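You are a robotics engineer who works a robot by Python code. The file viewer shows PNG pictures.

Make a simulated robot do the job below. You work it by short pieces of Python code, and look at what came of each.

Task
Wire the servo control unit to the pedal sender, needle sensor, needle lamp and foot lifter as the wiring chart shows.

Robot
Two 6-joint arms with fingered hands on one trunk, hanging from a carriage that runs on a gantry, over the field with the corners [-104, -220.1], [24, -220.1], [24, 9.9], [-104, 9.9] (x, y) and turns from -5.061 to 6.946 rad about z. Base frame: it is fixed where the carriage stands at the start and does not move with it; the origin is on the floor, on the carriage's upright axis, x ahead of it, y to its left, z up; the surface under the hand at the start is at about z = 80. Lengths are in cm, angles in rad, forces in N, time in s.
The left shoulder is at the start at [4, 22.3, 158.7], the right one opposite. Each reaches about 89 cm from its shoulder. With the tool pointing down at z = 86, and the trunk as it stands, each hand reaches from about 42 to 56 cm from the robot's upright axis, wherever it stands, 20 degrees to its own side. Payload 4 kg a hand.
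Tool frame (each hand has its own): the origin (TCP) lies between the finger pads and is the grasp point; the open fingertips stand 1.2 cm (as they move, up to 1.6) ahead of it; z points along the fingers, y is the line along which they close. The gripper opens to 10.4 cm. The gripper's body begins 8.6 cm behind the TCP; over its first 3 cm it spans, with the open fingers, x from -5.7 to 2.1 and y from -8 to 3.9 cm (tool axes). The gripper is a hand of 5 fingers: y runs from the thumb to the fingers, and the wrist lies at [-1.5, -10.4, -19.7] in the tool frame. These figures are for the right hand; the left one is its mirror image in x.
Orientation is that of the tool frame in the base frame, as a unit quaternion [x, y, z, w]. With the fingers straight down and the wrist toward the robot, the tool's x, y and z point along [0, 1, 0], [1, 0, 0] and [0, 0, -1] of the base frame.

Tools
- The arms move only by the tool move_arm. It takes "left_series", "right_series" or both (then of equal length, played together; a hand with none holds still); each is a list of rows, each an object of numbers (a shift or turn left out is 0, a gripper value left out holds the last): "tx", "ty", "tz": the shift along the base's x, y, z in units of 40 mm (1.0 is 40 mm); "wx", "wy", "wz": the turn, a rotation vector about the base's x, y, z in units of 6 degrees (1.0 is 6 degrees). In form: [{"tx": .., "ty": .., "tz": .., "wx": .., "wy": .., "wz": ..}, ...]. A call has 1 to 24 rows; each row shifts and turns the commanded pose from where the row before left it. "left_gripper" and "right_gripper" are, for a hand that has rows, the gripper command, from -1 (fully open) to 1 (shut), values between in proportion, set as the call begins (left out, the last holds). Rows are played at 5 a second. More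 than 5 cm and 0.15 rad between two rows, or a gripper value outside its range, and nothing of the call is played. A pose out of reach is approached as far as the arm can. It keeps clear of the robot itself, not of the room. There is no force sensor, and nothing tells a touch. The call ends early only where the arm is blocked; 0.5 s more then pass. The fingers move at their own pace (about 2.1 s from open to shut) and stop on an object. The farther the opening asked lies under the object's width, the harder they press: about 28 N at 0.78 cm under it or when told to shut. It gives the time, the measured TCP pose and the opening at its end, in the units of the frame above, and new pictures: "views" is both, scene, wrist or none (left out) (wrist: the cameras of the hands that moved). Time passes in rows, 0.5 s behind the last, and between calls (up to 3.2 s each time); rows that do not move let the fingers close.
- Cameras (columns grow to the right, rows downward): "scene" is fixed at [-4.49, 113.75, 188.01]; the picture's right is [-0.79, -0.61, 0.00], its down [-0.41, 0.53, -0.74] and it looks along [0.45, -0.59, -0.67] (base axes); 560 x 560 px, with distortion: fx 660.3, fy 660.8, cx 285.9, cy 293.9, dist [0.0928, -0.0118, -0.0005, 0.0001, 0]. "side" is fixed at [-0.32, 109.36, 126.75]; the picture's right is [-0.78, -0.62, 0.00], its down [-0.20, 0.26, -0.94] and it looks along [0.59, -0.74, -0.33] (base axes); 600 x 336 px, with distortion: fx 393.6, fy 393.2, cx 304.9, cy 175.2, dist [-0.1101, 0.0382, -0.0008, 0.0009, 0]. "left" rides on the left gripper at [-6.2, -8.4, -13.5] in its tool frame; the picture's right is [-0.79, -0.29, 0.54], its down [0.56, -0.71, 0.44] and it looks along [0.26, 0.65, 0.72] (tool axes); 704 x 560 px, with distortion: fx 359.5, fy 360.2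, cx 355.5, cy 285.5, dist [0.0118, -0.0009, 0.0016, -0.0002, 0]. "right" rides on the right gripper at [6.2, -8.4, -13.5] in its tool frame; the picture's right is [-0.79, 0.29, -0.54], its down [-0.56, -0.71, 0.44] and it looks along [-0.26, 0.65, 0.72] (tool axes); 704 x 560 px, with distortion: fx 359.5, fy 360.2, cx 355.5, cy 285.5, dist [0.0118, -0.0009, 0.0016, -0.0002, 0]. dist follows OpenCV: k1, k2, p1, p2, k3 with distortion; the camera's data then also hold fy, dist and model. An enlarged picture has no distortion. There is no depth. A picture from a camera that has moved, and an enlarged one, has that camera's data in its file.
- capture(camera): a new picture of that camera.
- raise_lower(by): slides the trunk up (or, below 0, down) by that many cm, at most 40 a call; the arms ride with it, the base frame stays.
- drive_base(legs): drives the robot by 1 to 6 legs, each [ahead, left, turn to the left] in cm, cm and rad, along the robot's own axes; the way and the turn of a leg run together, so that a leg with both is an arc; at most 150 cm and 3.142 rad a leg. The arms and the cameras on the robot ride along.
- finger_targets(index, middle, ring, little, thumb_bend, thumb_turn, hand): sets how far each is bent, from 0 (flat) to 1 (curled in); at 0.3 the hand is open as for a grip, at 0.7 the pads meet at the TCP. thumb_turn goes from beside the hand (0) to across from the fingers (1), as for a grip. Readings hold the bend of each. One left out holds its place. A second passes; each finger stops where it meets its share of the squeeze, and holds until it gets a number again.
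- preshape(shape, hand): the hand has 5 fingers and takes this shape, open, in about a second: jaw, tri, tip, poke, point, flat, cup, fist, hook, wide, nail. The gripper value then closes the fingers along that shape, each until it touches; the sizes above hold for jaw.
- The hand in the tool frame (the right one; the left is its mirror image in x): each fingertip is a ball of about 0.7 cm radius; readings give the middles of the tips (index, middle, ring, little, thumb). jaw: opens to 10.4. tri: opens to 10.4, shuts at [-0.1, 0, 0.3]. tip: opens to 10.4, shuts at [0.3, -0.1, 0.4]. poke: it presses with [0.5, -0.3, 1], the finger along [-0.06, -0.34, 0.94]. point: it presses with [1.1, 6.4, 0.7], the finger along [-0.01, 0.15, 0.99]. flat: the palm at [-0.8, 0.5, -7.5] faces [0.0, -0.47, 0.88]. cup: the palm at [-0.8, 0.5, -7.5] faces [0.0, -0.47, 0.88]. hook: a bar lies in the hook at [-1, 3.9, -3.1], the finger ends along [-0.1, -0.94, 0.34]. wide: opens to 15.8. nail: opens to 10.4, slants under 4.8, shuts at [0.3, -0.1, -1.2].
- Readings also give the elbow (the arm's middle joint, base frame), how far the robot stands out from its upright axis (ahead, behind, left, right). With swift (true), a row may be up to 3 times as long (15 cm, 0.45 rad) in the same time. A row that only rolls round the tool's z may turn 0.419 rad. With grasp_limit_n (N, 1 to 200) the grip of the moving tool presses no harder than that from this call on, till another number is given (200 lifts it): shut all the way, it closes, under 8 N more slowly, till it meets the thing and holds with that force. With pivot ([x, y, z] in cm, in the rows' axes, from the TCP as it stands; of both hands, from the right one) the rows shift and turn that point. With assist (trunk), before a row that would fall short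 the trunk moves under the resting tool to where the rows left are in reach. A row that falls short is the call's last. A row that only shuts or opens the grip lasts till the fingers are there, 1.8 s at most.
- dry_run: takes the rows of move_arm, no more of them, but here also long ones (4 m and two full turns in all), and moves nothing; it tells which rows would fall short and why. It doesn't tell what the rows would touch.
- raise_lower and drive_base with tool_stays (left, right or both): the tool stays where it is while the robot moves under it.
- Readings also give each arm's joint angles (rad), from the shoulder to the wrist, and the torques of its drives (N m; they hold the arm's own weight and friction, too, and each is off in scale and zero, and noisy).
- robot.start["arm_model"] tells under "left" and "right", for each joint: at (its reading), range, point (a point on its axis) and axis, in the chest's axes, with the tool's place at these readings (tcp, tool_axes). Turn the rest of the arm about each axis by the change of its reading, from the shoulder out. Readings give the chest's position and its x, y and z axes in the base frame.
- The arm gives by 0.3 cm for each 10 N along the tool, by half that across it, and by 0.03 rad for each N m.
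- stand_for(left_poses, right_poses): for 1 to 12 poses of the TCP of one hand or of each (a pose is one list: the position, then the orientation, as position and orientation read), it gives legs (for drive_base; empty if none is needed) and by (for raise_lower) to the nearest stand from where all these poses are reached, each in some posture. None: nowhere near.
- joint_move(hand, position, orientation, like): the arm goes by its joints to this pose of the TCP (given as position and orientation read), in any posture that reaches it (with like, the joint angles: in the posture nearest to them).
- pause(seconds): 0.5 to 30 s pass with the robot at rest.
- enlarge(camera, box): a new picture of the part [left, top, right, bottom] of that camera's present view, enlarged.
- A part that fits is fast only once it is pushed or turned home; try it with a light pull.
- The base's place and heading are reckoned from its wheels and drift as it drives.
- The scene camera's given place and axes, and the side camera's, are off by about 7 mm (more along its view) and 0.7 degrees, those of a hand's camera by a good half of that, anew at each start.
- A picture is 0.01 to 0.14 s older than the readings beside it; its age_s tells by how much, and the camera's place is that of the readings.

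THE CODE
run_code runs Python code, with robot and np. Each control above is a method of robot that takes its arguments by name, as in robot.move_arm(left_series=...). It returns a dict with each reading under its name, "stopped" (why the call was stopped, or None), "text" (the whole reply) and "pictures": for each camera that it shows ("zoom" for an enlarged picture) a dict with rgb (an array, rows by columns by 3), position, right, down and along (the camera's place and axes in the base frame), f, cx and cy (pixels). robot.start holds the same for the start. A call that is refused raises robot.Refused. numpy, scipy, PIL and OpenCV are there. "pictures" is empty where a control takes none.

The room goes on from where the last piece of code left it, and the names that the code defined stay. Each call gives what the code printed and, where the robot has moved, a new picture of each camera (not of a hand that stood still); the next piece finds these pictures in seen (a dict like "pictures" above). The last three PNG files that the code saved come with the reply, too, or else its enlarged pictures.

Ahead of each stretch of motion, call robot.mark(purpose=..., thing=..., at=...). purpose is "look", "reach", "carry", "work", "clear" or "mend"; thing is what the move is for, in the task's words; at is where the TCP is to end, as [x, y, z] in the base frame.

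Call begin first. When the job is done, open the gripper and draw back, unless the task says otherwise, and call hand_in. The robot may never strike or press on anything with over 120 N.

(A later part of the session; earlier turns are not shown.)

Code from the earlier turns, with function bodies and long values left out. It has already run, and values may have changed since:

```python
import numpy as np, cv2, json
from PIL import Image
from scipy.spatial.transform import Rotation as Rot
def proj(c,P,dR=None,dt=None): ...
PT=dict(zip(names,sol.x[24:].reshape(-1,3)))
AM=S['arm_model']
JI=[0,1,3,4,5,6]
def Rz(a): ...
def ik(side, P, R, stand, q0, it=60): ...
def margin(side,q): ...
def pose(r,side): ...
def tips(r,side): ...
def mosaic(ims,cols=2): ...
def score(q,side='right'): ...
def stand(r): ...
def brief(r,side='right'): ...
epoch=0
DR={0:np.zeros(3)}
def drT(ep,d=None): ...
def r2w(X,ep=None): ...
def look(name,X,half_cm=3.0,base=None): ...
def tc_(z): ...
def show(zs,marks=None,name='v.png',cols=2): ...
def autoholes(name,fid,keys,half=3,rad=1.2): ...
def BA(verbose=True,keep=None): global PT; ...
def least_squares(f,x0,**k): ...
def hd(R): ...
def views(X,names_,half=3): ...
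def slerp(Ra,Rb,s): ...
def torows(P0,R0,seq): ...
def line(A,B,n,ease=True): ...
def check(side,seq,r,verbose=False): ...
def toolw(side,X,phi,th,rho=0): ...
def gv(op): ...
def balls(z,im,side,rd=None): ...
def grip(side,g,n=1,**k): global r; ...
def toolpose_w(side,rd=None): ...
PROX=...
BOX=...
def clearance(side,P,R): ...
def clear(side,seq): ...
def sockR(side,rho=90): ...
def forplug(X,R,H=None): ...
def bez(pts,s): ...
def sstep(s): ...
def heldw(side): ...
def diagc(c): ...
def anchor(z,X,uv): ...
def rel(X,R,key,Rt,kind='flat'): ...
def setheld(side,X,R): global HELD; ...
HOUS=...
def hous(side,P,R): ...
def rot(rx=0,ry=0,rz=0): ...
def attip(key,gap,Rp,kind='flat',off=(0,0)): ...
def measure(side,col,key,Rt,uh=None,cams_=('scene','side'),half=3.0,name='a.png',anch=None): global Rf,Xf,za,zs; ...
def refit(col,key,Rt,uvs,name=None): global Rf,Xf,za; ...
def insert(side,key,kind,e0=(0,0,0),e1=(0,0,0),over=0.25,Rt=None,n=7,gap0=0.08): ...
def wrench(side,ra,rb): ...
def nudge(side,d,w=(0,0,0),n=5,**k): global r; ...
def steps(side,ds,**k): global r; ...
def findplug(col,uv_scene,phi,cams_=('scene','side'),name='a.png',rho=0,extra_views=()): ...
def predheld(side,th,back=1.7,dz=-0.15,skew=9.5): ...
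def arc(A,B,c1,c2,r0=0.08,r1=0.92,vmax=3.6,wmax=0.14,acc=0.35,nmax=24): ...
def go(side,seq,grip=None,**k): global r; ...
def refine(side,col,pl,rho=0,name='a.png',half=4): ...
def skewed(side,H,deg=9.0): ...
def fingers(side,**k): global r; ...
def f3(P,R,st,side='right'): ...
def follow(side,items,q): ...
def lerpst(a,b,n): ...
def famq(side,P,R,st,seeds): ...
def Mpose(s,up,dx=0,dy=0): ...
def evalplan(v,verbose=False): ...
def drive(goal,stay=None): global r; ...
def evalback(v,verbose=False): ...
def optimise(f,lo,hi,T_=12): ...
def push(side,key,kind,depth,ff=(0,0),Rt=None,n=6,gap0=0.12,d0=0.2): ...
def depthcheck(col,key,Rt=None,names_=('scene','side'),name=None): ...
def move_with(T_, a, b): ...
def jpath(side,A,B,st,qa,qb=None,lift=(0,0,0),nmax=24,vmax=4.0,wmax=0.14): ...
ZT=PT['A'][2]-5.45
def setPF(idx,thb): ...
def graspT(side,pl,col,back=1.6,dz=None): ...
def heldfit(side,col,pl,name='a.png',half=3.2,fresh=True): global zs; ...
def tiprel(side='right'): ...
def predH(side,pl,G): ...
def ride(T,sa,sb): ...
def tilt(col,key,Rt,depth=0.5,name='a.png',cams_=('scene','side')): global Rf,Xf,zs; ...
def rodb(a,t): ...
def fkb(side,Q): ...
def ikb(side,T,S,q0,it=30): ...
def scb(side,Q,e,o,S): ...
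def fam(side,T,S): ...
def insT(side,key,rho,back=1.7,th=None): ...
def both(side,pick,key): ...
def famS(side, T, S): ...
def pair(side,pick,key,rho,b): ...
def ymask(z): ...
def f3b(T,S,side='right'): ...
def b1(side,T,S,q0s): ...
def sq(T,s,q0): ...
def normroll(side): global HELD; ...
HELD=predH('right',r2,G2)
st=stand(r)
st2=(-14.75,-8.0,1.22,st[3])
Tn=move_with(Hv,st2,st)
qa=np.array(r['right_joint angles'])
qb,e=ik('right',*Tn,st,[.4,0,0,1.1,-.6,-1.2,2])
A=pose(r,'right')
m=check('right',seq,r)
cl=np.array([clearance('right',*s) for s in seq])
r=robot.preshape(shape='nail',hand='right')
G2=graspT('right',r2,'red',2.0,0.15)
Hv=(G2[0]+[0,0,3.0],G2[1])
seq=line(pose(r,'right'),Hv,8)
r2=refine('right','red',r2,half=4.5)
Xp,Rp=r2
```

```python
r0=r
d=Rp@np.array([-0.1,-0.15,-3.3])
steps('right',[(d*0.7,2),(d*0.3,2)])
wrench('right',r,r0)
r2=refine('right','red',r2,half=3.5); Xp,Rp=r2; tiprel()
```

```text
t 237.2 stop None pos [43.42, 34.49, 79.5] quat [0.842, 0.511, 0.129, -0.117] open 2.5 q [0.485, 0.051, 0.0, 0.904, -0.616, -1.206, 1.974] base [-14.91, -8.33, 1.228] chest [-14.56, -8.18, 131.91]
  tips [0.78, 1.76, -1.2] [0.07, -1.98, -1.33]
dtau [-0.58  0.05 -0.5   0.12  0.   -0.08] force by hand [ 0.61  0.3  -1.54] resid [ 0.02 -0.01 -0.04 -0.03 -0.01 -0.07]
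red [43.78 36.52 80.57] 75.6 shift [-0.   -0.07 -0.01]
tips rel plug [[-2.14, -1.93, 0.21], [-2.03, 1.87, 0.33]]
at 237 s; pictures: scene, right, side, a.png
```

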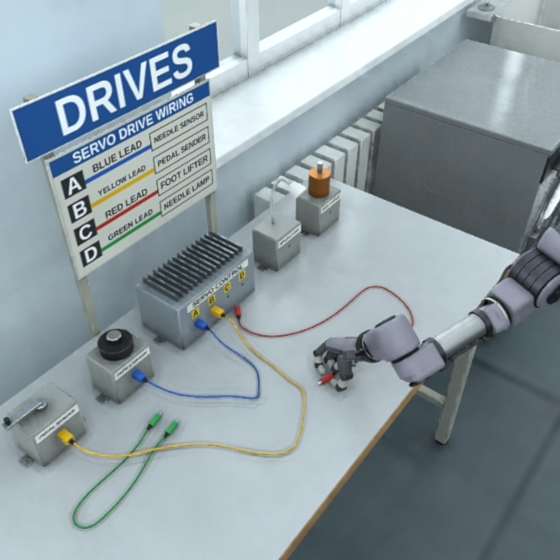

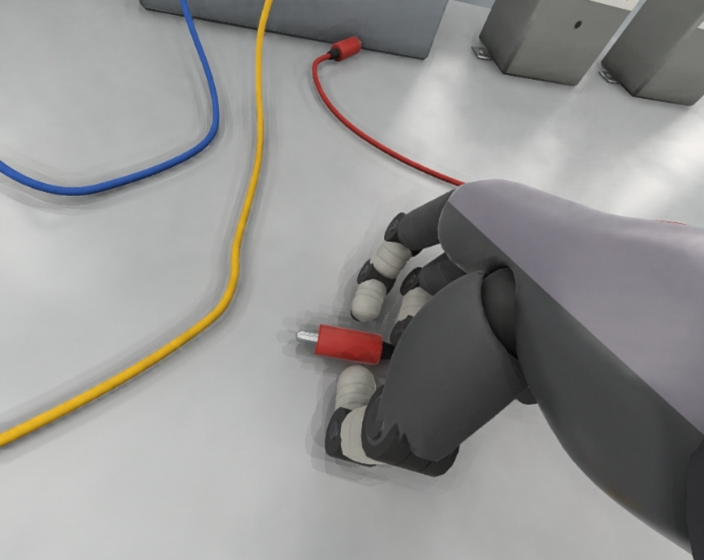

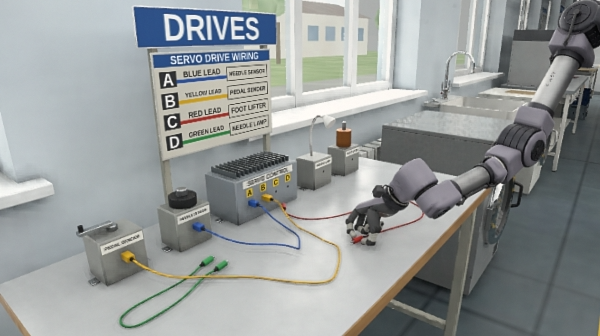

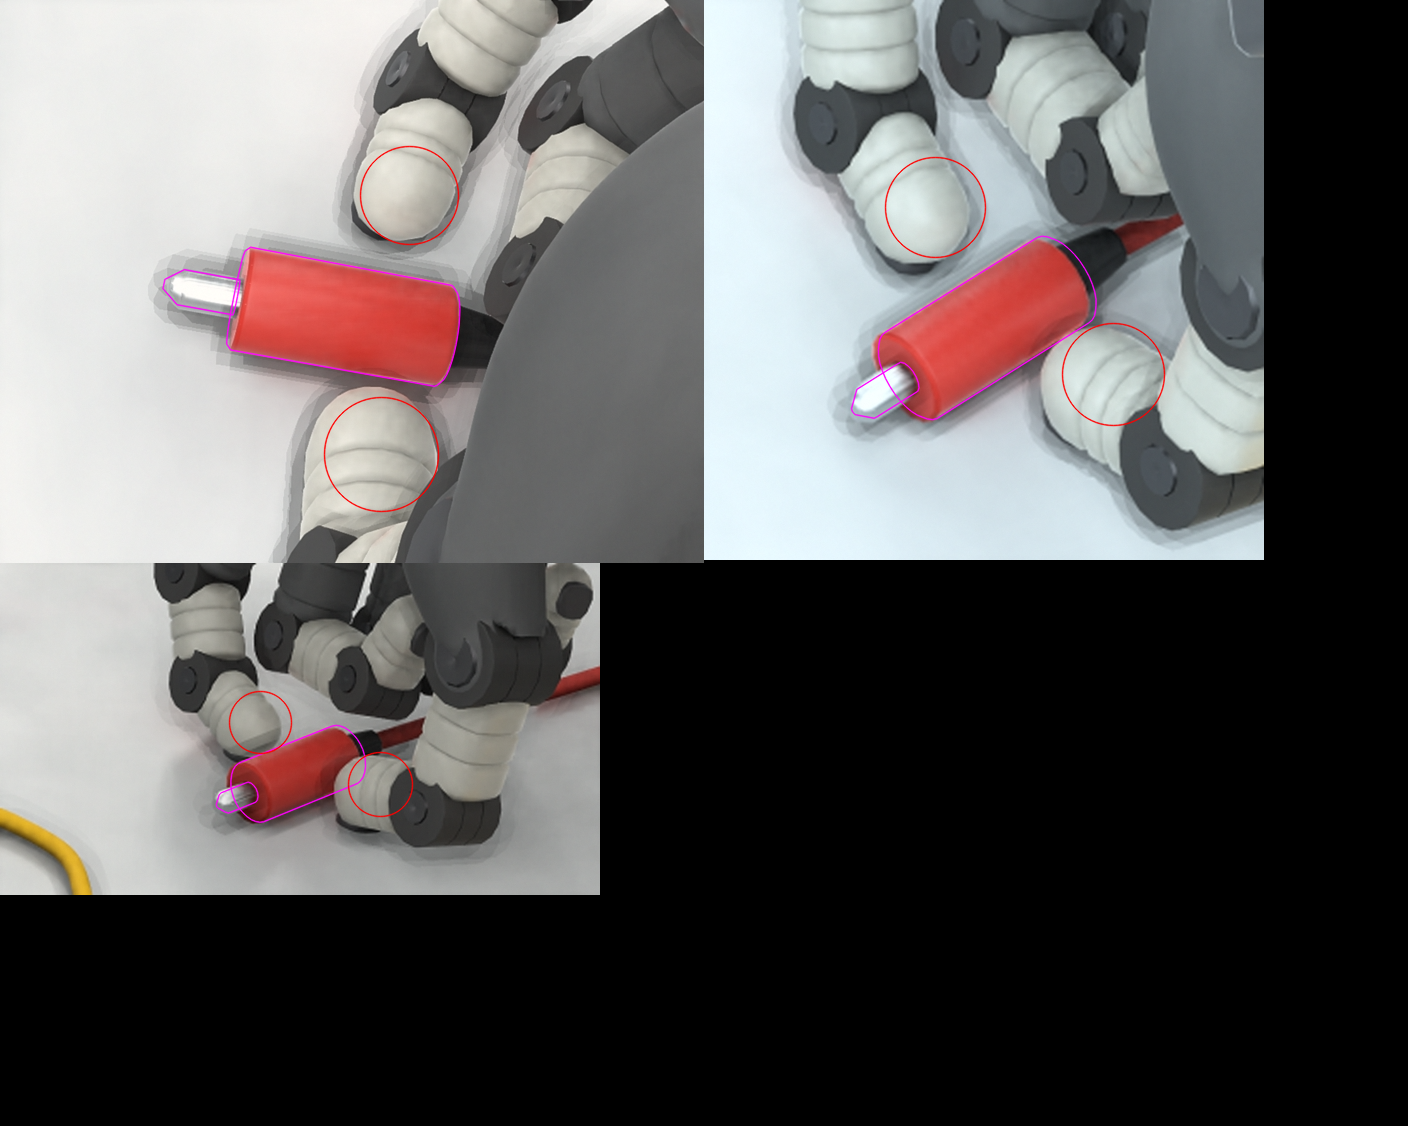

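```python
steps('right',[((0,0,-0.1),1),((0,0,0),4)],right_gripper=1,grasp_limit_n=8)
h=heldfit('right','red',r2); print(HELD)
```

```text
t 238.7 stop None pos [43.54, 34.67, 79.35] quat [0.842, 0.511, 0.129, -0.117] open 1.08 q [0.487, 0.051, 0.0, 0.899, -0.616, -1.204, 1.976] base [-14.91, -8.33, 1.228] chest [-14.55, -8.15, 131.9]
  tips [0.76, 0.91, -1.31] [0.11, -1.33, -1.44]
[43.91 36.34 80.38] 78.0 z row [0.01 0.05 1.  ]
tips in plug frame [[-1.71 -0.9   0.46]
 [-1.77  1.43  0.39]]
(array([ 1.93, -0.39, -0.38]), array([[ 0.91, -0.25,  0.34],
       [-0.26, -0.97, -0.01],
       [ 0.33, -0.08, -0.94]]))
at 239 s; pictures: scene, right, side, a.png
```

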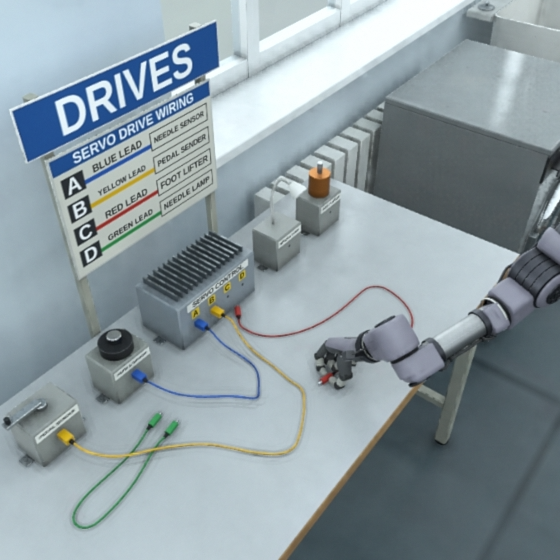

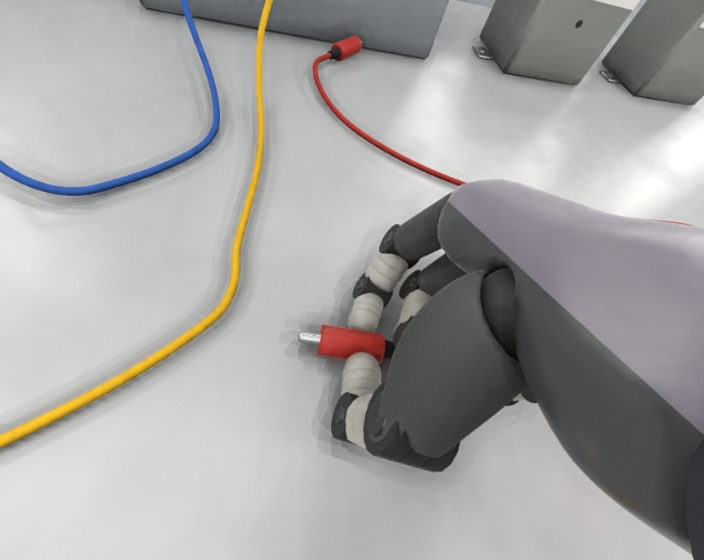

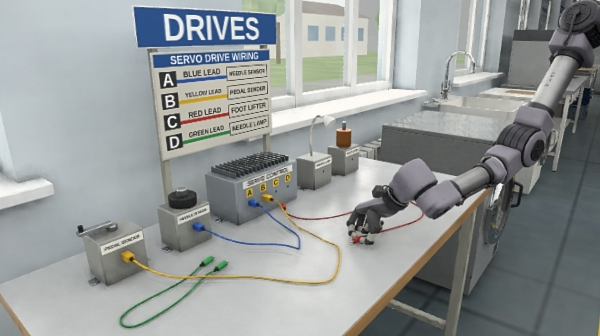

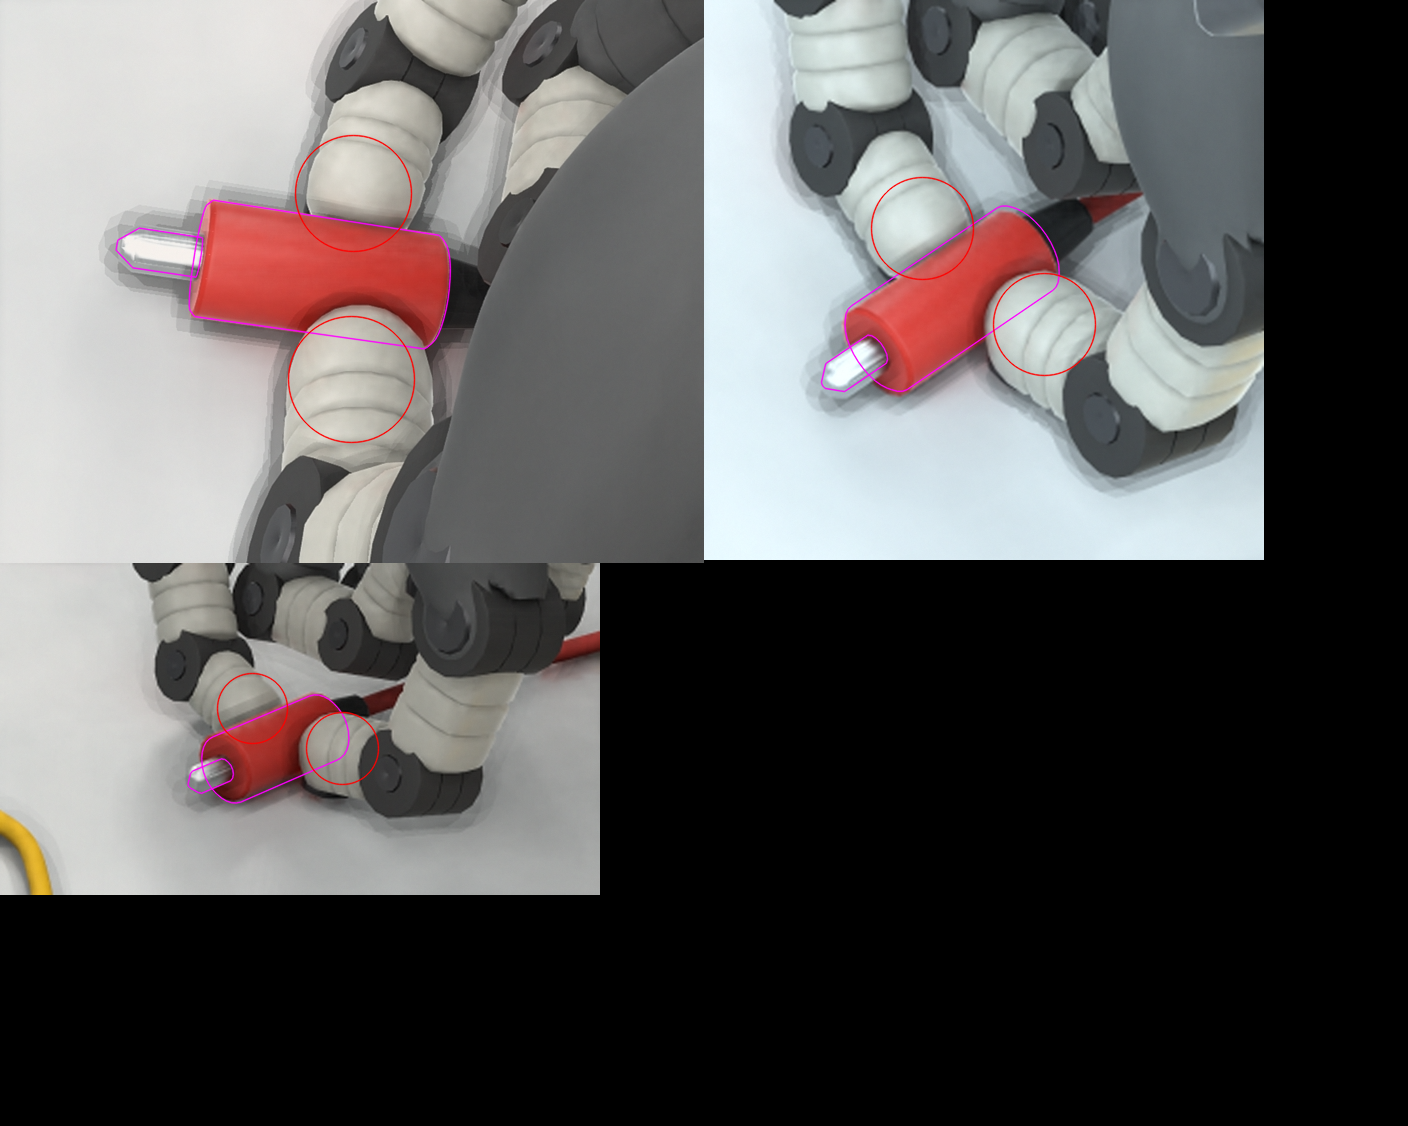

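```python
robot.mark(purpose='carry',thing='second red plug to the foot lifter',at=[69.5,-9.5,86])
zA=look('right',r2w(tips(r,'right'))[[0,4]].mean(0),3.2)
steps('right',[((0,0,0.8),1),((0.3,-0.3,1.8),3)],right_gripper=1,grasp_limit_n=20)
zs=views(r2w(tips(r,'right'))[[0,4]].mean(0),['right','scene','side'],3.2)
Image.fromarray(mosaic([zA['rgb']]+[z['rgb'] for z in zs],2)).save('b.png')
```

```text
t 239.9 stop None pos [43.89, 34.19, 81.89] quat [0.842, 0.511, 0.129, -0.117] open 0.69 q [0.471, 0.058, 0.0, 1.005, -0.592, -1.278, 1.918] base [-14.91, -8.33, 1.228] chest [-14.56, -8.18, 131.91]
  tips [0.72, 0.95, -1.23] [-0.16, -1.33, -1.28]
at 240 s; pictures: scene, right, side, b.png
```

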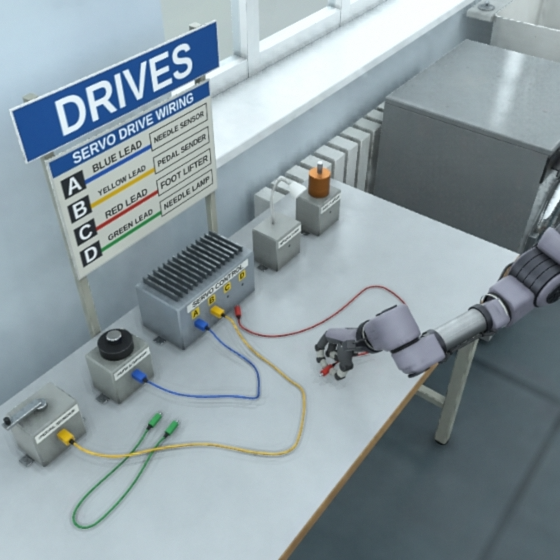

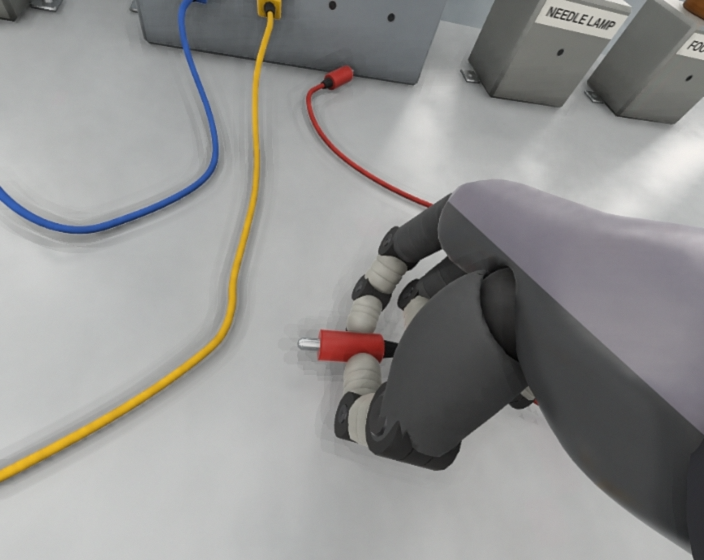

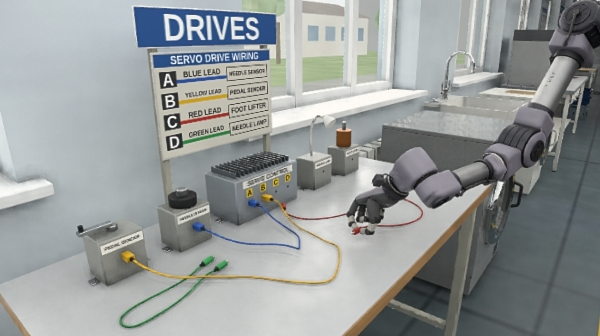

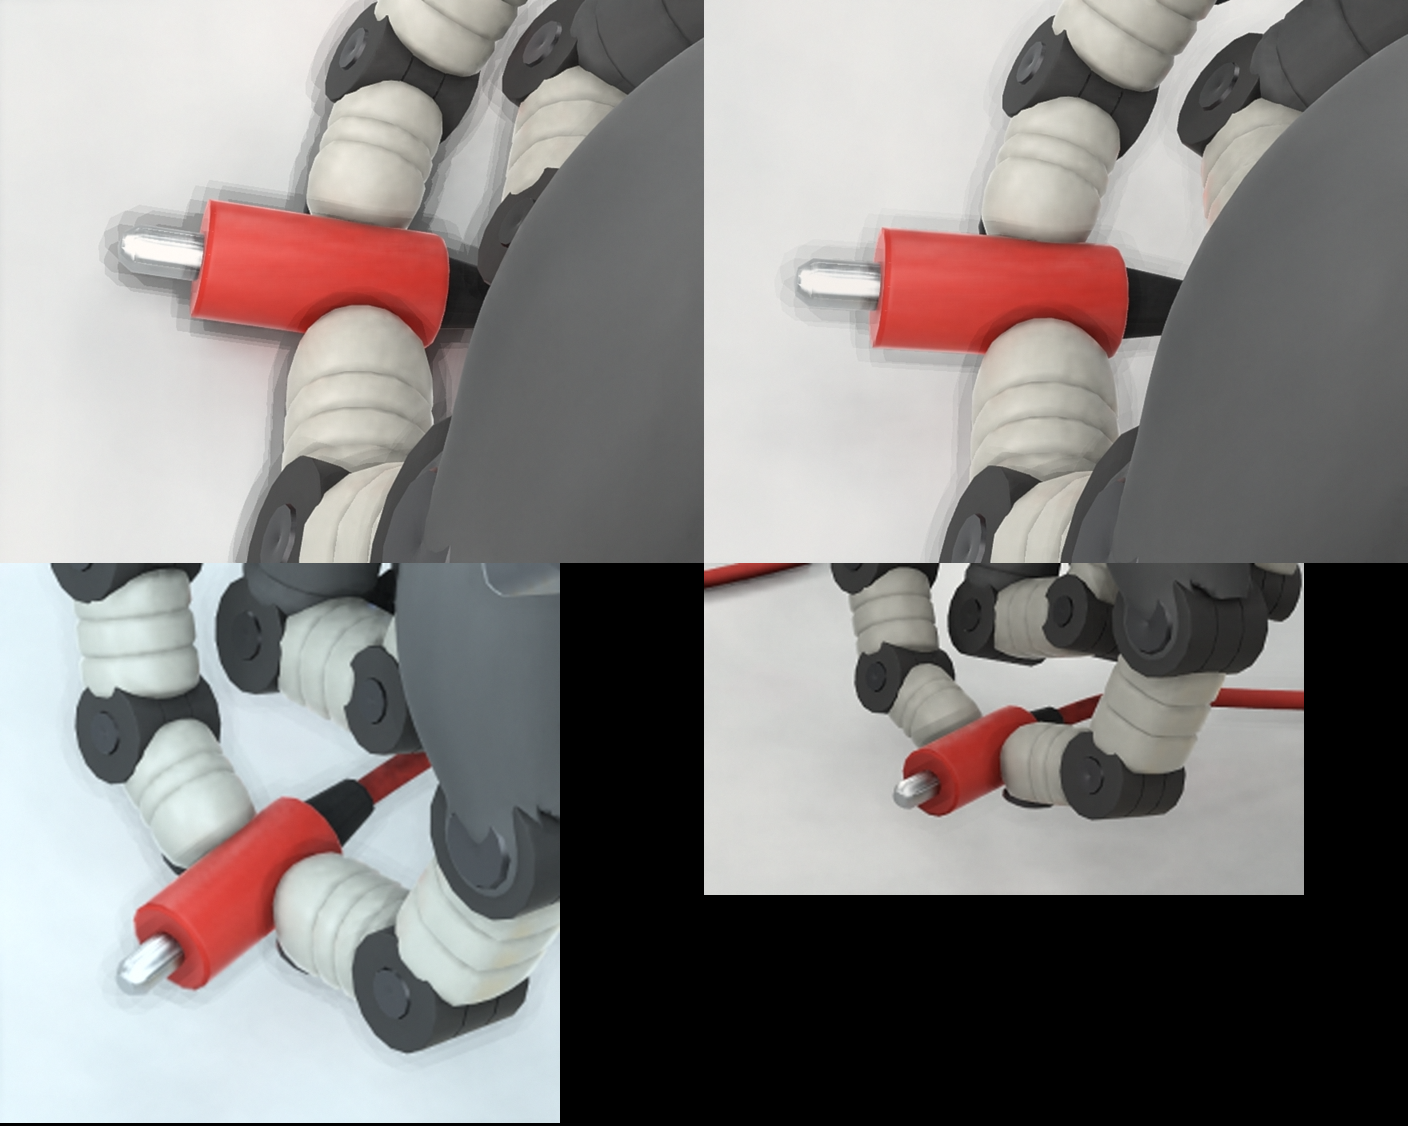

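```python
h=heldfit('right','red',h,fresh=False); normroll('right'); print(HELD)
st=stand(r); qa=np.array(r['right_joint angles'])
for rho in (50,58,66):
    Rl=sockR('right',rho)
    for d in (2.5,-0.95,-1.8):
        T=attip('lifter',d,Rl,'round'); q,e=ik('right',*T,st,[-0.5,1.3,0,1,2,-.7,2.3]); print(rho,d,q.round(2),round(score(q),2),round(e,2),np.round(clearance('right',*T),1),hous('right',*T))
```

```text
[43.94 36.09 82.66] 82.8 z row [ 0.02 -0.01  1.  ]
tips in plug frame [[-1.98 -1.16  0.59]
 [-2.01  1.28  0.51]]
(array([ 1.89, -0.77, -0.09]), array([[ 0.88, -0.34,  0.32],
       [-0.34, -0.94, -0.06],
       [ 0.32, -0.06, -0.94]]))
50 2.5 [-0.58  1.35  0.    1.13  1.83 -0.79  2.64] 0.37 0.0 [2.5 0.  3.5 1. ] (np.float64(2.55), array([ 72.75, -14.85,  99.87]))
50 -0.95 [-0.12  1.17  0.    0.83  1.53 -1.07  2.48] 0.48 0.0 [2.5 0.  0.  1. ] (np.float64(2.53), array([ 76.2 , -14.83,  99.87]))
50 -1.8 [ 0.03  1.13  0.    0.71  1.44 -1.13  2.4 ] 0.36 0.01 [ 2.5  0.  -0.8  1. ] (np.float64(2.52), array([ 77.05, -14.82,  99.87]))
58 2.5 [-0.57  1.34  0.    1.05  2.08 -0.76  2.4 ] 0.58 0.01 [2.4 0.  3.5 1. ] (np.float64(4.51), array([ 72.76, -16.81,  98.92]))
58 -0.95 [-0.1   1.17  0.    0.72  1.72 -1.04  2.3 ] 0.37 0.0 [2.4 0.  0.  1. ] (np.float64(4.49), array([ 76.21, -16.79,  98.92]))
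58 -1.8 [ 0.11  1.12  0.    0.55  1.59 -1.12  2.2 ] 0.2 0.01 [ 2.4  0.  -0.8  1. ] (np.float64(4.48), array([ 77.06, -16.78,  98.92]))
66 2.5 [-0.5   1.29  0.    0.92  2.27 -0.81  2.17] 0.57 0.0 [2.2 2.  3.5 1. ] (np.float64(6.32), array([ 72.77, -18.62,  97.71]))
66 -0.95 [ 0.12  1.12  0.    0.44  1.78 -1.13  2.03] 0.09 0.02 [2.2 2.  0.  1. ] (np.float64(6.3), array([ 76.22, -18.6 ,  97.71]))
66 -1.8 [ 0.16  1.11  0.    0.41  1.74 -1.13  2.03] 0.06 0.59 [ 2.2  2.  -0.8  1. ] (np.float64(6.3), array([ 77.07, -18.6 ,  97.71]))
at 240 s; pictures: a.png
```

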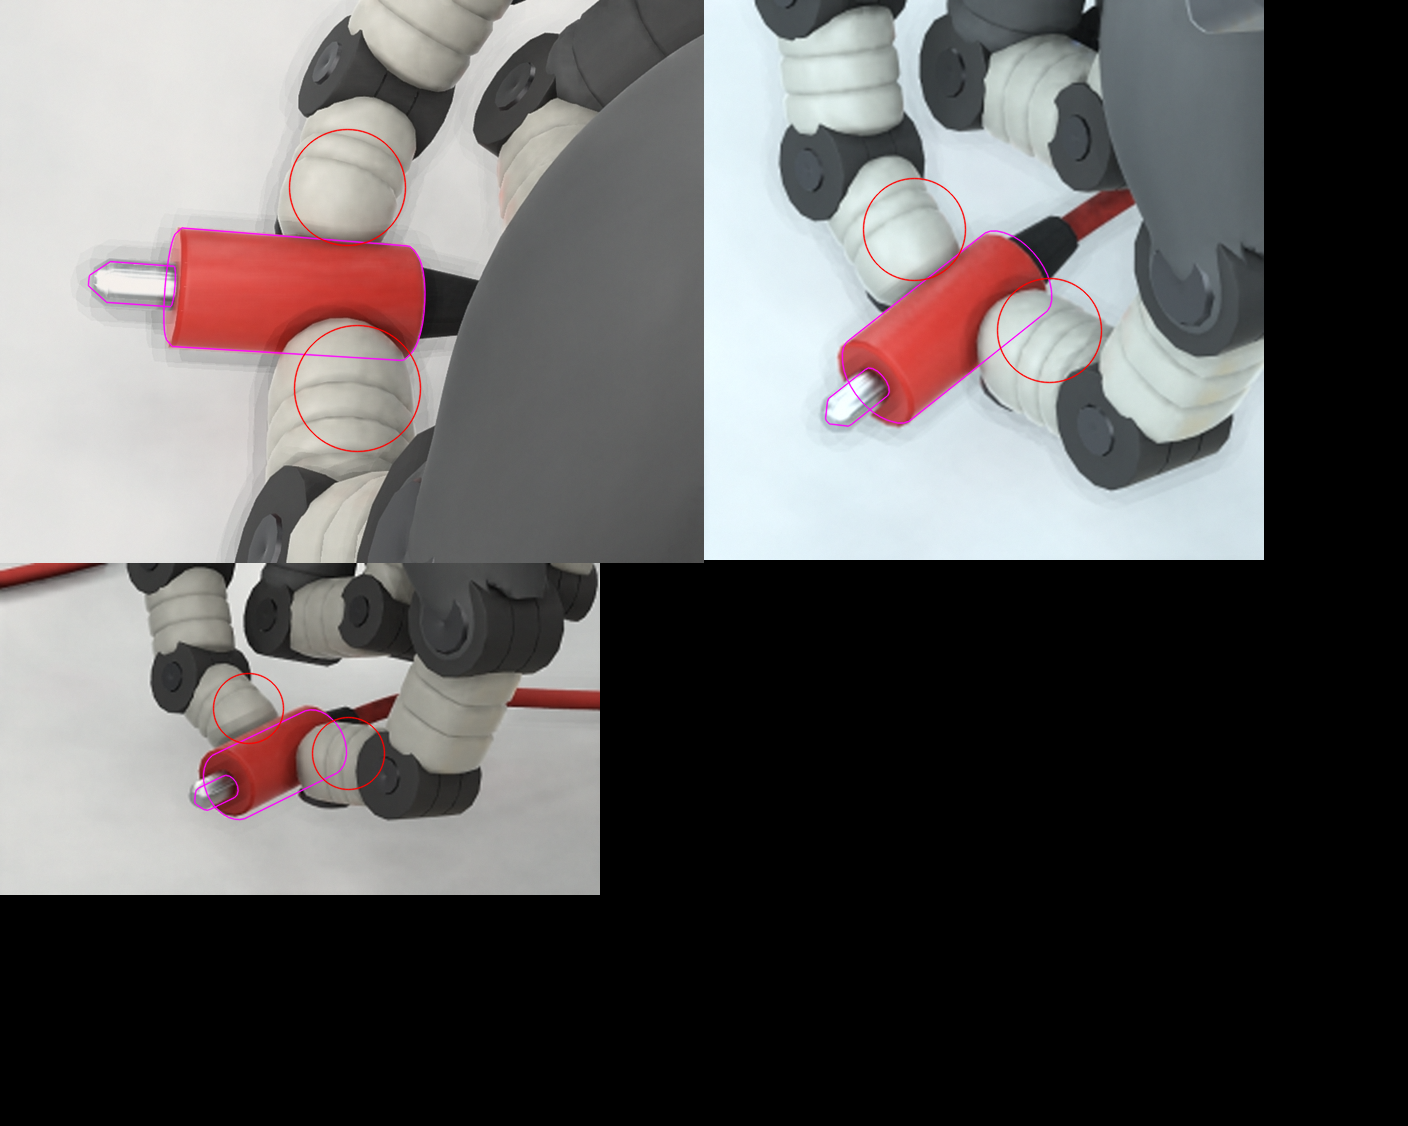

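```python
PROXtip=PROX.copy()
PROX=np.array([[0.72,0.95,-1.25,0.75],[-0.1,-1.3,-1.3,0.75]]+PROXtip[2:].tolist()+[[0.85,3,-2,0.85],[1,4,-4.5,0.9],[-0.1,-3.6,-1.2,0.85],[0,-5,-5,1.1]])
Rl=sockR('right',55); Tq=attip('lifter',1.8,Rl,'round'); qb,e=ik('right',*Tq,st,[-0.5,1.3,0,1,2,-.7,2.3])
A=pose(r,'right'); A1=(A[0]+[0.3,-0.3,2.0],A[1])
seq=[A1]+jpath('right',A1,Tq,st,qa,qb,lift=(-1,0,10),nmax=23)
print(len(seq)); check('right',seq,r); clear('right',seq)
for P,R in seq:
    X=r2w(P+R@HELD[0]); a=(R@HELD[1])[:,0]; print((X+a*0.95).round(1),a.round(2),np.round(clearance('right',P,R),1),hous('right',P,R)[0])
print(np.round(clearance('right',*attip('lifter',-0.95,Rl,'round')),2))
```

```text
18
check: margin 0.45 max dq 0.21 lowest elbow/wrist 101.0 end q [-0.5   1.31  0.    1.04  1.92 -0.82  2.48]
table -1.71 part 2 row 11 | boxes 3.19 part 20 row 17 | end [ 2.69  2.    3.19 20.  ]
[44.4 36.7 84.7] [0.12 0.99 0.02] [ 4.5 20.  24.5 19. ] 33.87
[44.9 35.3 85.4] [0.15 0.99 0.02] [ 5.3  0.  23.9 19. ] 32.72
[45.8 33.  85.2] [0.18 0.98 0.03] [ 4.9  0.  23.  19. ] 30.89
[47.  30.2 84.5] [0.22 0.97 0.03] [ 4.2  0.  21.9 19. ] 28.72
[48.3 26.9 83.7] [0.28 0.96 0.04] [ 3.2  2.  20.9 19. ] 26.41
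[49.7 23.2 82.8] [0.34 0.94 0.04] [ 2.  2. 20. 19.] 23.82
[51.1 19.5 81.9] [0.41 0.91 0.05] [ 0.9  2.  18.7  6. ] 21.3
[52.6 15.8 81.2] [0.49 0.87 0.05] [-0.   2.  16.1 17. ] 18.82
[54.2 12.1 80.6] [0.56 0.83 0.05] [-0.8  2.  12.6 17. ] 16.35
[55.9  8.3 80.3] [0.64 0.77 0.05] [-1.3  2.  10.  17. ] 13.87
[57.8  4.6 80.1] [0.72 0.7  0.04] [-1.7  2.   9.  17. ] 11.23
[59.9  0.9 80.3] [0.79 0.61 0.04] [-1.7  2.  10.2 17. ] 8.73
[62.1 -2.4 80.7] [0.86 0.51 0.04] [-1.4  2.   7.7 17. ] 6.84
[64.4 -5.1 81.5] [0.92 0.4  0.03] [-0.8  2.   5.5 17. ] 5.03
[66.6 -7.1 82.5] [0.96 0.28 0.03] [ 0.1  2.   3.7 17. ] 3.12
[68.8 -8.5 83.7] [0.99 0.16 0.02] [ 1.1  2.   3.6 16. ] 2.48
[70.4 -9.  84.7] [1.   0.06 0.01] [ 2.1  2.   4.1 16. ] 3.22
[71.4 -9.1 85.4] [1.   0.01 0.  ] [ 2.7  2.   3.2 20. ] 3.79
[ 2.69  2.    0.44 20.  ]
at 240 s; pictures: none, as the robot has not moved
```

```python
def raised(seq,A,B,lift,p=0.8):
    P=np.array([A[0]]+[s[0] for s in seq]); L=np.r_[0,np.cumsum(np.linalg.norm(np.diff(P[:,:2],axis=0),axis=1))]; u=L[1:]/L[-1]
    return [(np.r_[s[0][:2],A[0][2]+(B[0][2]-A[0][2])*t+lift*np.sin(np.pi*t**p)],s[1]) for s,t in zip(seq,u)]
s0=jpath('right',A1,Tq,st,qa,qb,lift=(-2,0,0),nmax=23,vmax=3.6)
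seq=[A1]+raised(s0,A1,Tq,4.5,0.6)
print(len(seq)); m=check('right',seq,r); clear('right',seq)
print(np.array([np.r_[s[0],clearance('right',*s)[0],clearance('right',*s)[2],hous('right',*s)[0]] for s in seq]).round(1))
```

```text
21
check: margin -6.86 max dq 0.89 lowest elbow/wrist 101.3 end q [-0.5   1.31  0.    1.04  1.92 -0.82  2.48]
table 2.69 part 2 row 20 | boxes 3.19 part 20 row 20 | end [ 2.69  2.    3.19 20.  ]
[[44.2 33.9 83.9  4.5 24.5 33.9]
 [44.4 32.7 85.4  6.  24.2 33.1]
 [44.8 31.  86.4  7.  23.7 31.9]
 [45.4 28.8 87.2  7.8 23.  30.3]
 [46.2 26.1 87.9  8.4 22.1 28.4]
 [47.  23.3 88.4  8.7 20.4 26.5]
 [47.9 20.3 88.6  8.7 18.4 24.5]
 [48.9 17.2 88.7  8.6 16.7 22.4]
 [50.  14.  88.7  8.3 15.6 20.2]
 [51.2 10.8 88.5  7.9 14.3 18. ]
 [52.5  7.5 88.2  7.4 11.6 15.6]
 [54.   4.3 87.8  6.9 10.  14.4]
 [55.6  1.3 87.4  6.2  9.8 12. ]
 [57.4 -1.5 86.9  5.6 11.   9.7]
 [59.3 -4.  86.5  5.   9.1  7.5]
 [61.3 -6.  86.1  4.4  7.   5.4]
 [63.4 -7.4 85.7  3.9  5.   3.9]
 [65.3 -8.3 85.4  3.4  4.2  3. ]
 [66.9 -8.6 85.1  3.1  4.1  2.8]
 [68.1 -8.6 85.   2.8  3.8  3.5]
 [68.6 -8.5 84.9  2.7  3.2  3.8]]
at 240 s; pictures: none, as the robot has not moved
```

```python
check('right',seq,r,verbose=True)
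def evalseq(side,seq,q,st):
    w=9; mx=0
    for P,R in seq:
        q2,e=ik(side,P,R,st,q,25); mx=max(mx,np.abs(q2-q).max()); q=q2
        w=min(w,min(margin(side,q),abs(q[5])-0.1) if e<0.1 else -1)
        if w<0: break
    return w,mx,q
res=[]
for c1 in ((4,-8,5),(12,-6,5),(16,0,5),(0,-12,4)):
  for c2 in ((-8,3,3),(-6,10,3),(-12,0,3),(-4,14,3)):
    for r0_,r1_ in ((0.0,0.7),(0.05,0.95),(0.3,1.0)):
        sq_=[A1]+arc(A1,Tq,c1,c2,r0_,r1_,vmax=3.8,nmax=23); w,mx,q=evalseq('right',sq_,qa,st)
        cl=np.array([clearance('right',*s) for s in sq_]); res.append((round(w,2),round(mx,2),cl[:,0].min().round(1),cl[:,2].min().round(1),min(hous('right',*s)[0] for s in sq_),c1,c2,r0_,r1_,len(sq_)))
for x in sorted(res,key=lambda x:-x[0]+x[1])[:10]: print(x)
```

```text
0 [44.19 33.89 83.89] [ 0.46  0.07  1.1  -0.57 -1.34  1.87] 0.0 elbow [ 16.09   4.06 102.42]
1 [44.36 32.69 85.37] [ 0.43  0.09  1.2  -0.51 -1.41  1.84] 0.0 elbow [ 16.58   3.1  102.06]
2 [44.8  30.99 86.35] [ 0.4   0.13  1.29 -0.43 -1.48  1.82] 0.0 elbow [ 17.49   1.76 101.71]
3 [45.42 28.77 87.21] [ 0.36  0.19  1.39 -0.33 -1.56  1.83] 0.0 elbow [ 18.87  -0.08 101.4 ]
4 [46.19 26.1  87.89] [ 0.32  0.26  1.49 -0.2  -1.64  1.86] 0.0 elbow [ 20.69  -2.53 101.27]
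5 [47.02 23.27 88.35] [ 0.26  0.36  1.57 -0.06 -1.7   1.93] 0.0 elbow [ 22.82  -5.48 101.48]
6 [47.92 20.3  88.62] [ 0.18  0.47  1.66  0.11 -1.74  2.03] 0.0 elbow [ 25.25  -9.02 102.24]
7 [48.9  17.2  88.71] [ 0.09  0.6   1.73  0.3  -1.73  2.16] 0.01 elbow [ 27.98 -13.16 103.91]
8 [49.98 14.01 88.65] [-0.03  0.76  1.78  0.51 -1.66  2.32] 0.01 elbow [ 30.96 -17.7  106.95]
9 [51.17 10.76 88.47] [-0.18  0.96  1.82  0.72 -1.52  2.49] 0.02 elbow [ 34.09 -21.99 111.91]
10 [52.49  7.51 88.17] [-0.41  1.21  1.83  0.95 -1.25  2.67] 0.0 elbow [ 37.42 -24.69 119.58]
11 [53.96  4.32 87.8 ] [-0.76  1.56  1.81  1.21 -0.83  2.86] 1.85 elbow [ 40.85 -21.64 129.57]
12 [55.59  1.28 87.37] [-1.01  1.77  1.76  1.42 -0.51  2.93] 5.11 elbow [ 42.03 -16.38 132.96]
13 [57.37 -1.51 86.92] [-1.02  1.73  1.7   1.54 -0.47  2.87] 6.55 elbow [ 41.9  -17.35 132.24]
14 [59.3  -3.96 86.47] [-1.03  1.7   1.61  1.68 -0.44  2.8 ] 6.86 elbow [ 41.72 -18.36 131.61]
15 [61.32 -5.96 86.05] [-1.15  1.8   1.28  2.57 -0.46  2.08] 1.83 elbow [ 42.18 -15.14 132.39]
16 [63.42 -7.45 85.67] [-1.15  1.75  1.19  2.7  -0.52  2.02] 0.6 elbow [ 41.99 -16.77 131.68]
17 [65.35 -8.3  85.36] [-0.9   1.55  1.21  2.27 -0.59  2.32] 0.01 elbow [ 40.67 -22.13 129.19]
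18 [66.91 -8.61 85.13] [-0.69  1.41  1.14  2.05 -0.71  2.43] 0.0 elbow [ 39.43 -24.36 125.83]
19 [68.05 -8.61 84.96] [-0.56  1.34  1.07  1.96 -0.79  2.47] 0.0 elbow [ 38.82 -24.67 123.71]
20 [68.64 -8.53 84.88] [-0.5   1.31  1.04  1.92 -0.82  2.48] 0.0 elbow [ 38.57 -24.57 122.68]
check: margin -6.86 max dq 0.89 lowest elbow/wrist 101.3 end q [-0.5   1.31  0.    1.04  1.92 -0.82  2.48]
(np.float64(0.24), np.float64(0.22), np.float64(2.7), np.float64(2.1), np.float64(1.49), (16, 0, 5), (-4, 14, 3), 0.3, 1.0, 23)
(np.float64(0.22), np.float64(0.22), np.float64(2.7), np.float64(2.4), np.float64(1.53), (12, -6, 5), (-4, 14, 3), 0.3, 1.0, 23)
(np.float64(0.16), np.float64(0.22), np.float64(2.7), np.float64(2.6), np.float64(1.63), (4, -8, 5), (-4, 14, 3), 0.3, 1.0, 22)
(np.float64(0.19), np.float64(0.25), np.float64(2.7), np.float64(3.0), np.float64(1.95), (16, 0, 5), (-6, 10, 3), 0.3, 1.0, 23)
(np.float64(0.14), np.float64(0.22), np.float64(2.7), np.float64(1.5), np.float64(1.48), (16, 0, 5), (-4, 14, 3), 0.05, 0.95, 22)
(np.float64(0.12), np.float64(0.22), np.float64(2.7), np.float64(2.6), np.float64(1.68), (0, -12, 4), (-4, 14, 3), 0.3, 1.0, 22)
(np.float64(0.15), np.float64(0.26), np.float64(2.7), np.float64(3.0), np.float64(2.08), (12, -6, 5), (-6, 10, 3), 0.3, 1.0, 22)
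(np.float64(0.11), np.float64(0.23), np.float64(2.7), np.float64(2.3), np.float64(1.55), (12, -6, 5), (-4, 14, 3), 0.05, 0.95, 21)
(np.float64(0.09), np.float64(0.26), np.float64(2.7), np.float64(2.8), np.float64(1.98), (16, 0, 5), (-6, 10, 3), 0.05, 0.95, 21)
(np.float64(0.04), np.float64(0.23), np.float64(2.7), np.float64(2.5), np.float64(1.59), (4, -8, 5), (-4, 14, 3), 0.05, 0.95, 21)
at 240 s; pictures: none, as the robot has not moved
```

```python
def clrb(side,P,R):
    A,t=drT(epoch); m=np.array([1,1,1] if side=='right' else [-1,1,1]); pr=np.r_[PROX,np.c_[HOUS,np.full(len(HOUS),0.1)]].copy(); pr[:,:3]*=m
    X=(P[:,None]+np.einsum('nij,kj->nki',R,pr[:,:3]))@A.T+t; d=(X[...,2]-ZT-pr[:,3]).min(1); o=np.full(X.shape[:2],99.)
    for x0,x1,y0,y1,zt in BOX+BOX2:
        lo=np.array([x0,y0,0]); hi=np.array([x1,y1,zt]); q=np.maximum(lo-X,X-hi); o=np.minimum(o,np.linalg.norm(np.maximum(q,0),axis=2)+np.minimum(q.max(2),0)-pr[:,3])
    o=np.minimum(o,np.linalg.norm(X-[71.5,9.2,102.3],axis=2)-3.2-pr[:,3])
    return d,o.min(1)
BOX2=[(76,78.5,8,10.2,107),(76.5,78.8,-10,-8,102.5),(85,88,20,68,135)]
def optpath(side,A,B,st,qa,qb,hmid=6,cbox=4,nmax=24,vmax=3.8,wmax=0.14,extra=None,q1max=1.38,ramp=0.18):
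    qa,_=ik(side,*A,st,qa); qb,e=ik(side,*B,st,qb); assert e<0.2
    ss=np.linspace(0,1,31); Rb=Rz(st[2]); tb=np.array([st[0],st[1],st[3]]); rg=np.array(AM[side]['range'])
    def path(x,ss):
        Q=qa+(qb-qa)*ss[:,None]; Q[:,JI]+=sum(np.sin((k+1)*np.pi*ss)[:,None]*x[6*k:6*k+6] for k in range(3))
        p,R,o,a=fkb(side,Q); return Q,p@Rb.T+tb,Rb@R,o@Rb.T+tb
    Q,P,R,o=path(np.zeros(18),ss); d0,b0=clrb(side,P,R); u=np.minimum(1,np.minimum(ss,1-ss)/ramp); e0=np.where(ss<0.5,0,-1)
    hd_=d0[e0]+(np.maximum(hmid,np.minimum(d0[0],d0[-1]))-d0[e0])*u; hb=np.minimum(cbox,b0[e0]+(cbox-b0[e0])*u)
    m0=min(0.25,margin(side,qa),margin(side,qb))
    def f(x):
        Q,P,R,o=path(x,ss); d,b=clrb(side,P,R); m=np.minimum(Q-rg[:,0],rg[:,1]-Q)[:,JI].min(1)
        rr=[2*np.maximum(0,hd_-d),2*np.maximum(0,hb-b),40*np.maximum(0,m0-m),40*np.maximum(0,Q[:,1]-max(q1max,qa[1],qb[1])),20*np.maximum(0,min(0.45,abs(qa[5]),abs(qb[5]))-Q[:,5]*np.sign(qa[5])),20*np.maximum(0,min(0.5,qa[3],qb[3])-Q[:,3]),
            0.35*np.diff(P,axis=0).ravel(),2*np.diff(P,2,axis=0).ravel(),3*np.diff(R,axis=0).ravel(),1.0*x]
        if extra: rr.append(extra(ss,P,R))
        return np.concatenate(rr)
    x=least_squares(f,np.zeros(18),max_nfev=25).x
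    s2=np.linspace(0,1,201); Q,P,R,o=path(x,s2); dl=np.linalg.norm(np.diff(P,axis=0),axis=1); da=np.linalg.norm(Rot.from_matrix(R[1:]@R[:-1].transpose(0,2,1)).as_rotvec(),axis=1)
    L=np.r_[0,np.cumsum(dl)]; v=np.minimum(vmax,0.8+np.sqrt(0.9*np.minimum(L,L[-1]-L)))[1:]
    tt=np.r_[0,np.cumsum(np.maximum.reduce([dl/v,da/wmax,np.abs(np.diff(Q,axis=0)).max(1)/0.22]))]; n=min(nmax,int(np.ceil(tt[-1]))); si=np.interp(np.arange(1,n+1)/n*tt[-1],tt,s2)
    Q,P,R,o=path(x,si); d,b=clrb(side,P,R); print('rows',n,'table',d.round(1).tolist(),'\nboxes',b.round(1).tolist(),'elbow z',o[:,3,2].min().round(1))
    out=list(zip(P,R)); out[-1]=B; return out
seq=optpath('right',A,Tq,st,qa,qb,hmid=5.5)
check('right',seq,r); print(np.array([s[0] for s in seq]).round(1))
print(robot.dry_run(right_series=torows(*pose(r,'right'),seq))['text'][:200])
```

```text
rows 17 table [3.0, 3.7, 4.5, 5.3, 5.7, 5.8, 5.6, 5.5, 5.5, 5.5, 5.6, 5.6, 5.6, 5.2, 4.6, 3.6, 2.7] 
boxes [23.8, 22.4, 20.8, 18.9, 17.0, 14.8, 12.4, 8.3, 5.2, 4.3, 5.3, 6.3, 4.8, 3.5, 2.9, 2.6, 3.2] elbow z 102.1
check: margin 0.27 max dq 0.21 lowest elbow/wrist 101.3 end q [-0.5   1.31  0.    1.04  1.92 -0.82  2.48]
[[44.9 33.1 82.4]
 [46.4 31.5 83.1]
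 [48.1 29.4 84.2]
 [50.1 26.9 85.3]
 [52.3 24.2 86.2]
 [54.4 21.4 86.7]
 [56.3 18.3 87. ]
 [58.1 15.2 87.2]
 [59.8 12.  87.4]
 [61.6  8.8 87.6]
 [63.5  5.7 87.8]
 [65.5  2.7 87.8]
 [67.3 -0.4 87.7]
 [68.7 -3.3 87.3]
 [69.3 -5.8 86.7]
 [69.1 -7.6 85.7]
 [68.6 -8.5 84.9]]
every row is in reach
right fingertips at the last pose, as now bent (base frame): [[68.5, -10.1, 84.8], [65.9, -12.2, 88.7], [64.2, -11.9, 89.3], [62.8, -11.3, 89.9], [68.5, -8.7, 86.7]]
at 240 s; pictures: scene, side
```

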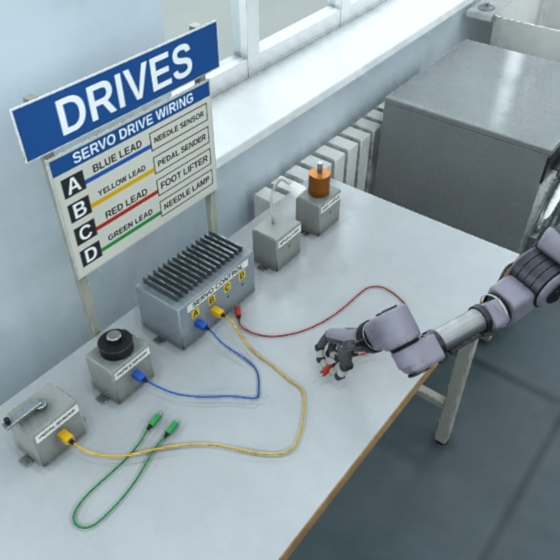

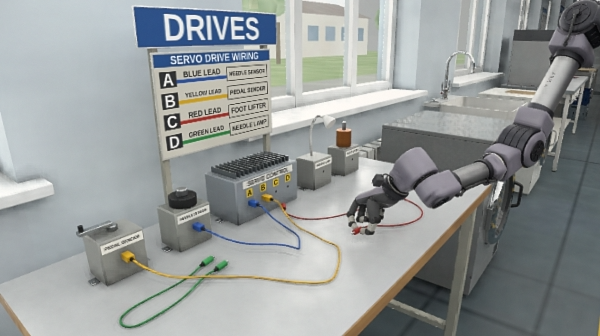

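```python
zs=views([75,0,97],['scene','side'],14)
mk=[[71.5,9.2,102.3],[71.5,9.2,105.5],[71.5,9.2,99.1],[77.2,9.1,107],[77.2,9.1,95],[77.6,-9,99],[77.6,-9,102.5],[74.3,-9,99],[77.6,-5.6,99]]
show(zs,marks=mk,name='a.png')
```

```text
at 240 s; pictures: a.png
```

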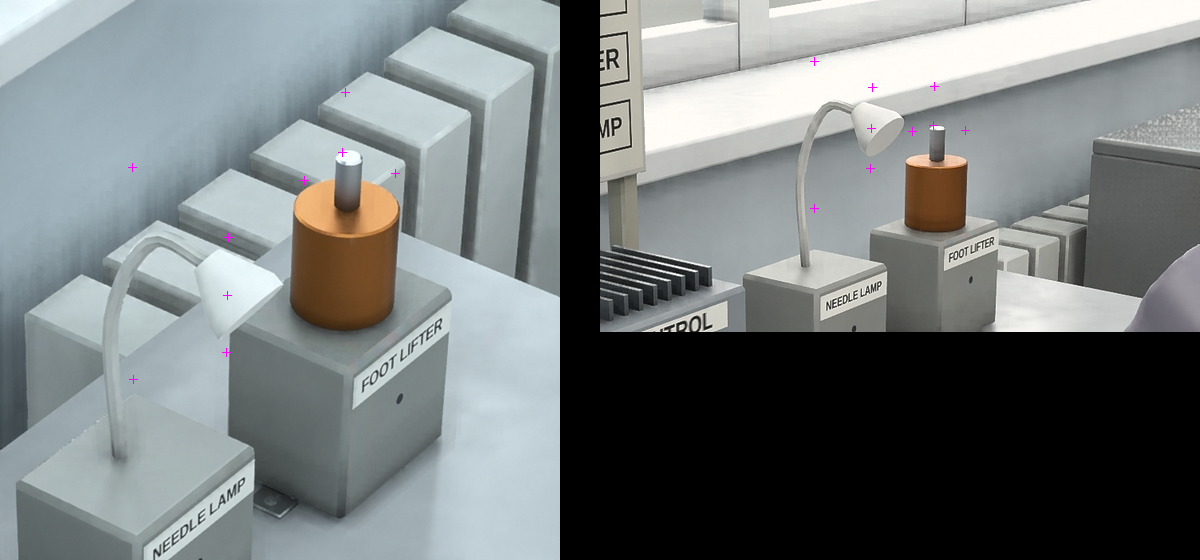

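```python
BOX2=[(74,79.2,8.2,10,104.8),(85,88,20,68,135)]
BOX[-1]=(74.6,80.3,-11.9,-6.2,96.3); BOX.append((76.7,78.2,-9.8,-8.3,99))
go('right',seq)
measure('right','red','lifter',Rl,anch=('scene','side'),half=2.8)
print(proj(tc_(zs[0]),PT['lifter']))
```

```text
t 244.0 stop None pos [68.62, -8.29, 84.82] quat [0.863, -0.226, 0.066, -0.447] open 0.72 q [-0.461, 1.293, 0.0, 1.031, 1.874, -0.838, 2.498] base [-14.9, -8.33, 1.228] chest [-14.57, -8.18, 131.91]
  err [-0.02  0.24 -0.06] [-0.29 -0.08  0.2 ] tips [0.72, 0.95, -1.23] [0.16, -1.32, -1.25]
scene anchor shift px [0.69 0.76]
side anchor shift px [1.41 1.15]
tip rel socket [-1.7  -0.33 -0.08] front [-2.65 -0.27 -0.05] rot err deg (roll,pitch,yaw) [ 1.2   1.96 -3.46]
moved in hand [ 0.12 -0.53  0.  ] [ 1.49  2.03 -3.66]
[126.31 253.79]
at 244 s; pictures: scene, right, side, a.png
```

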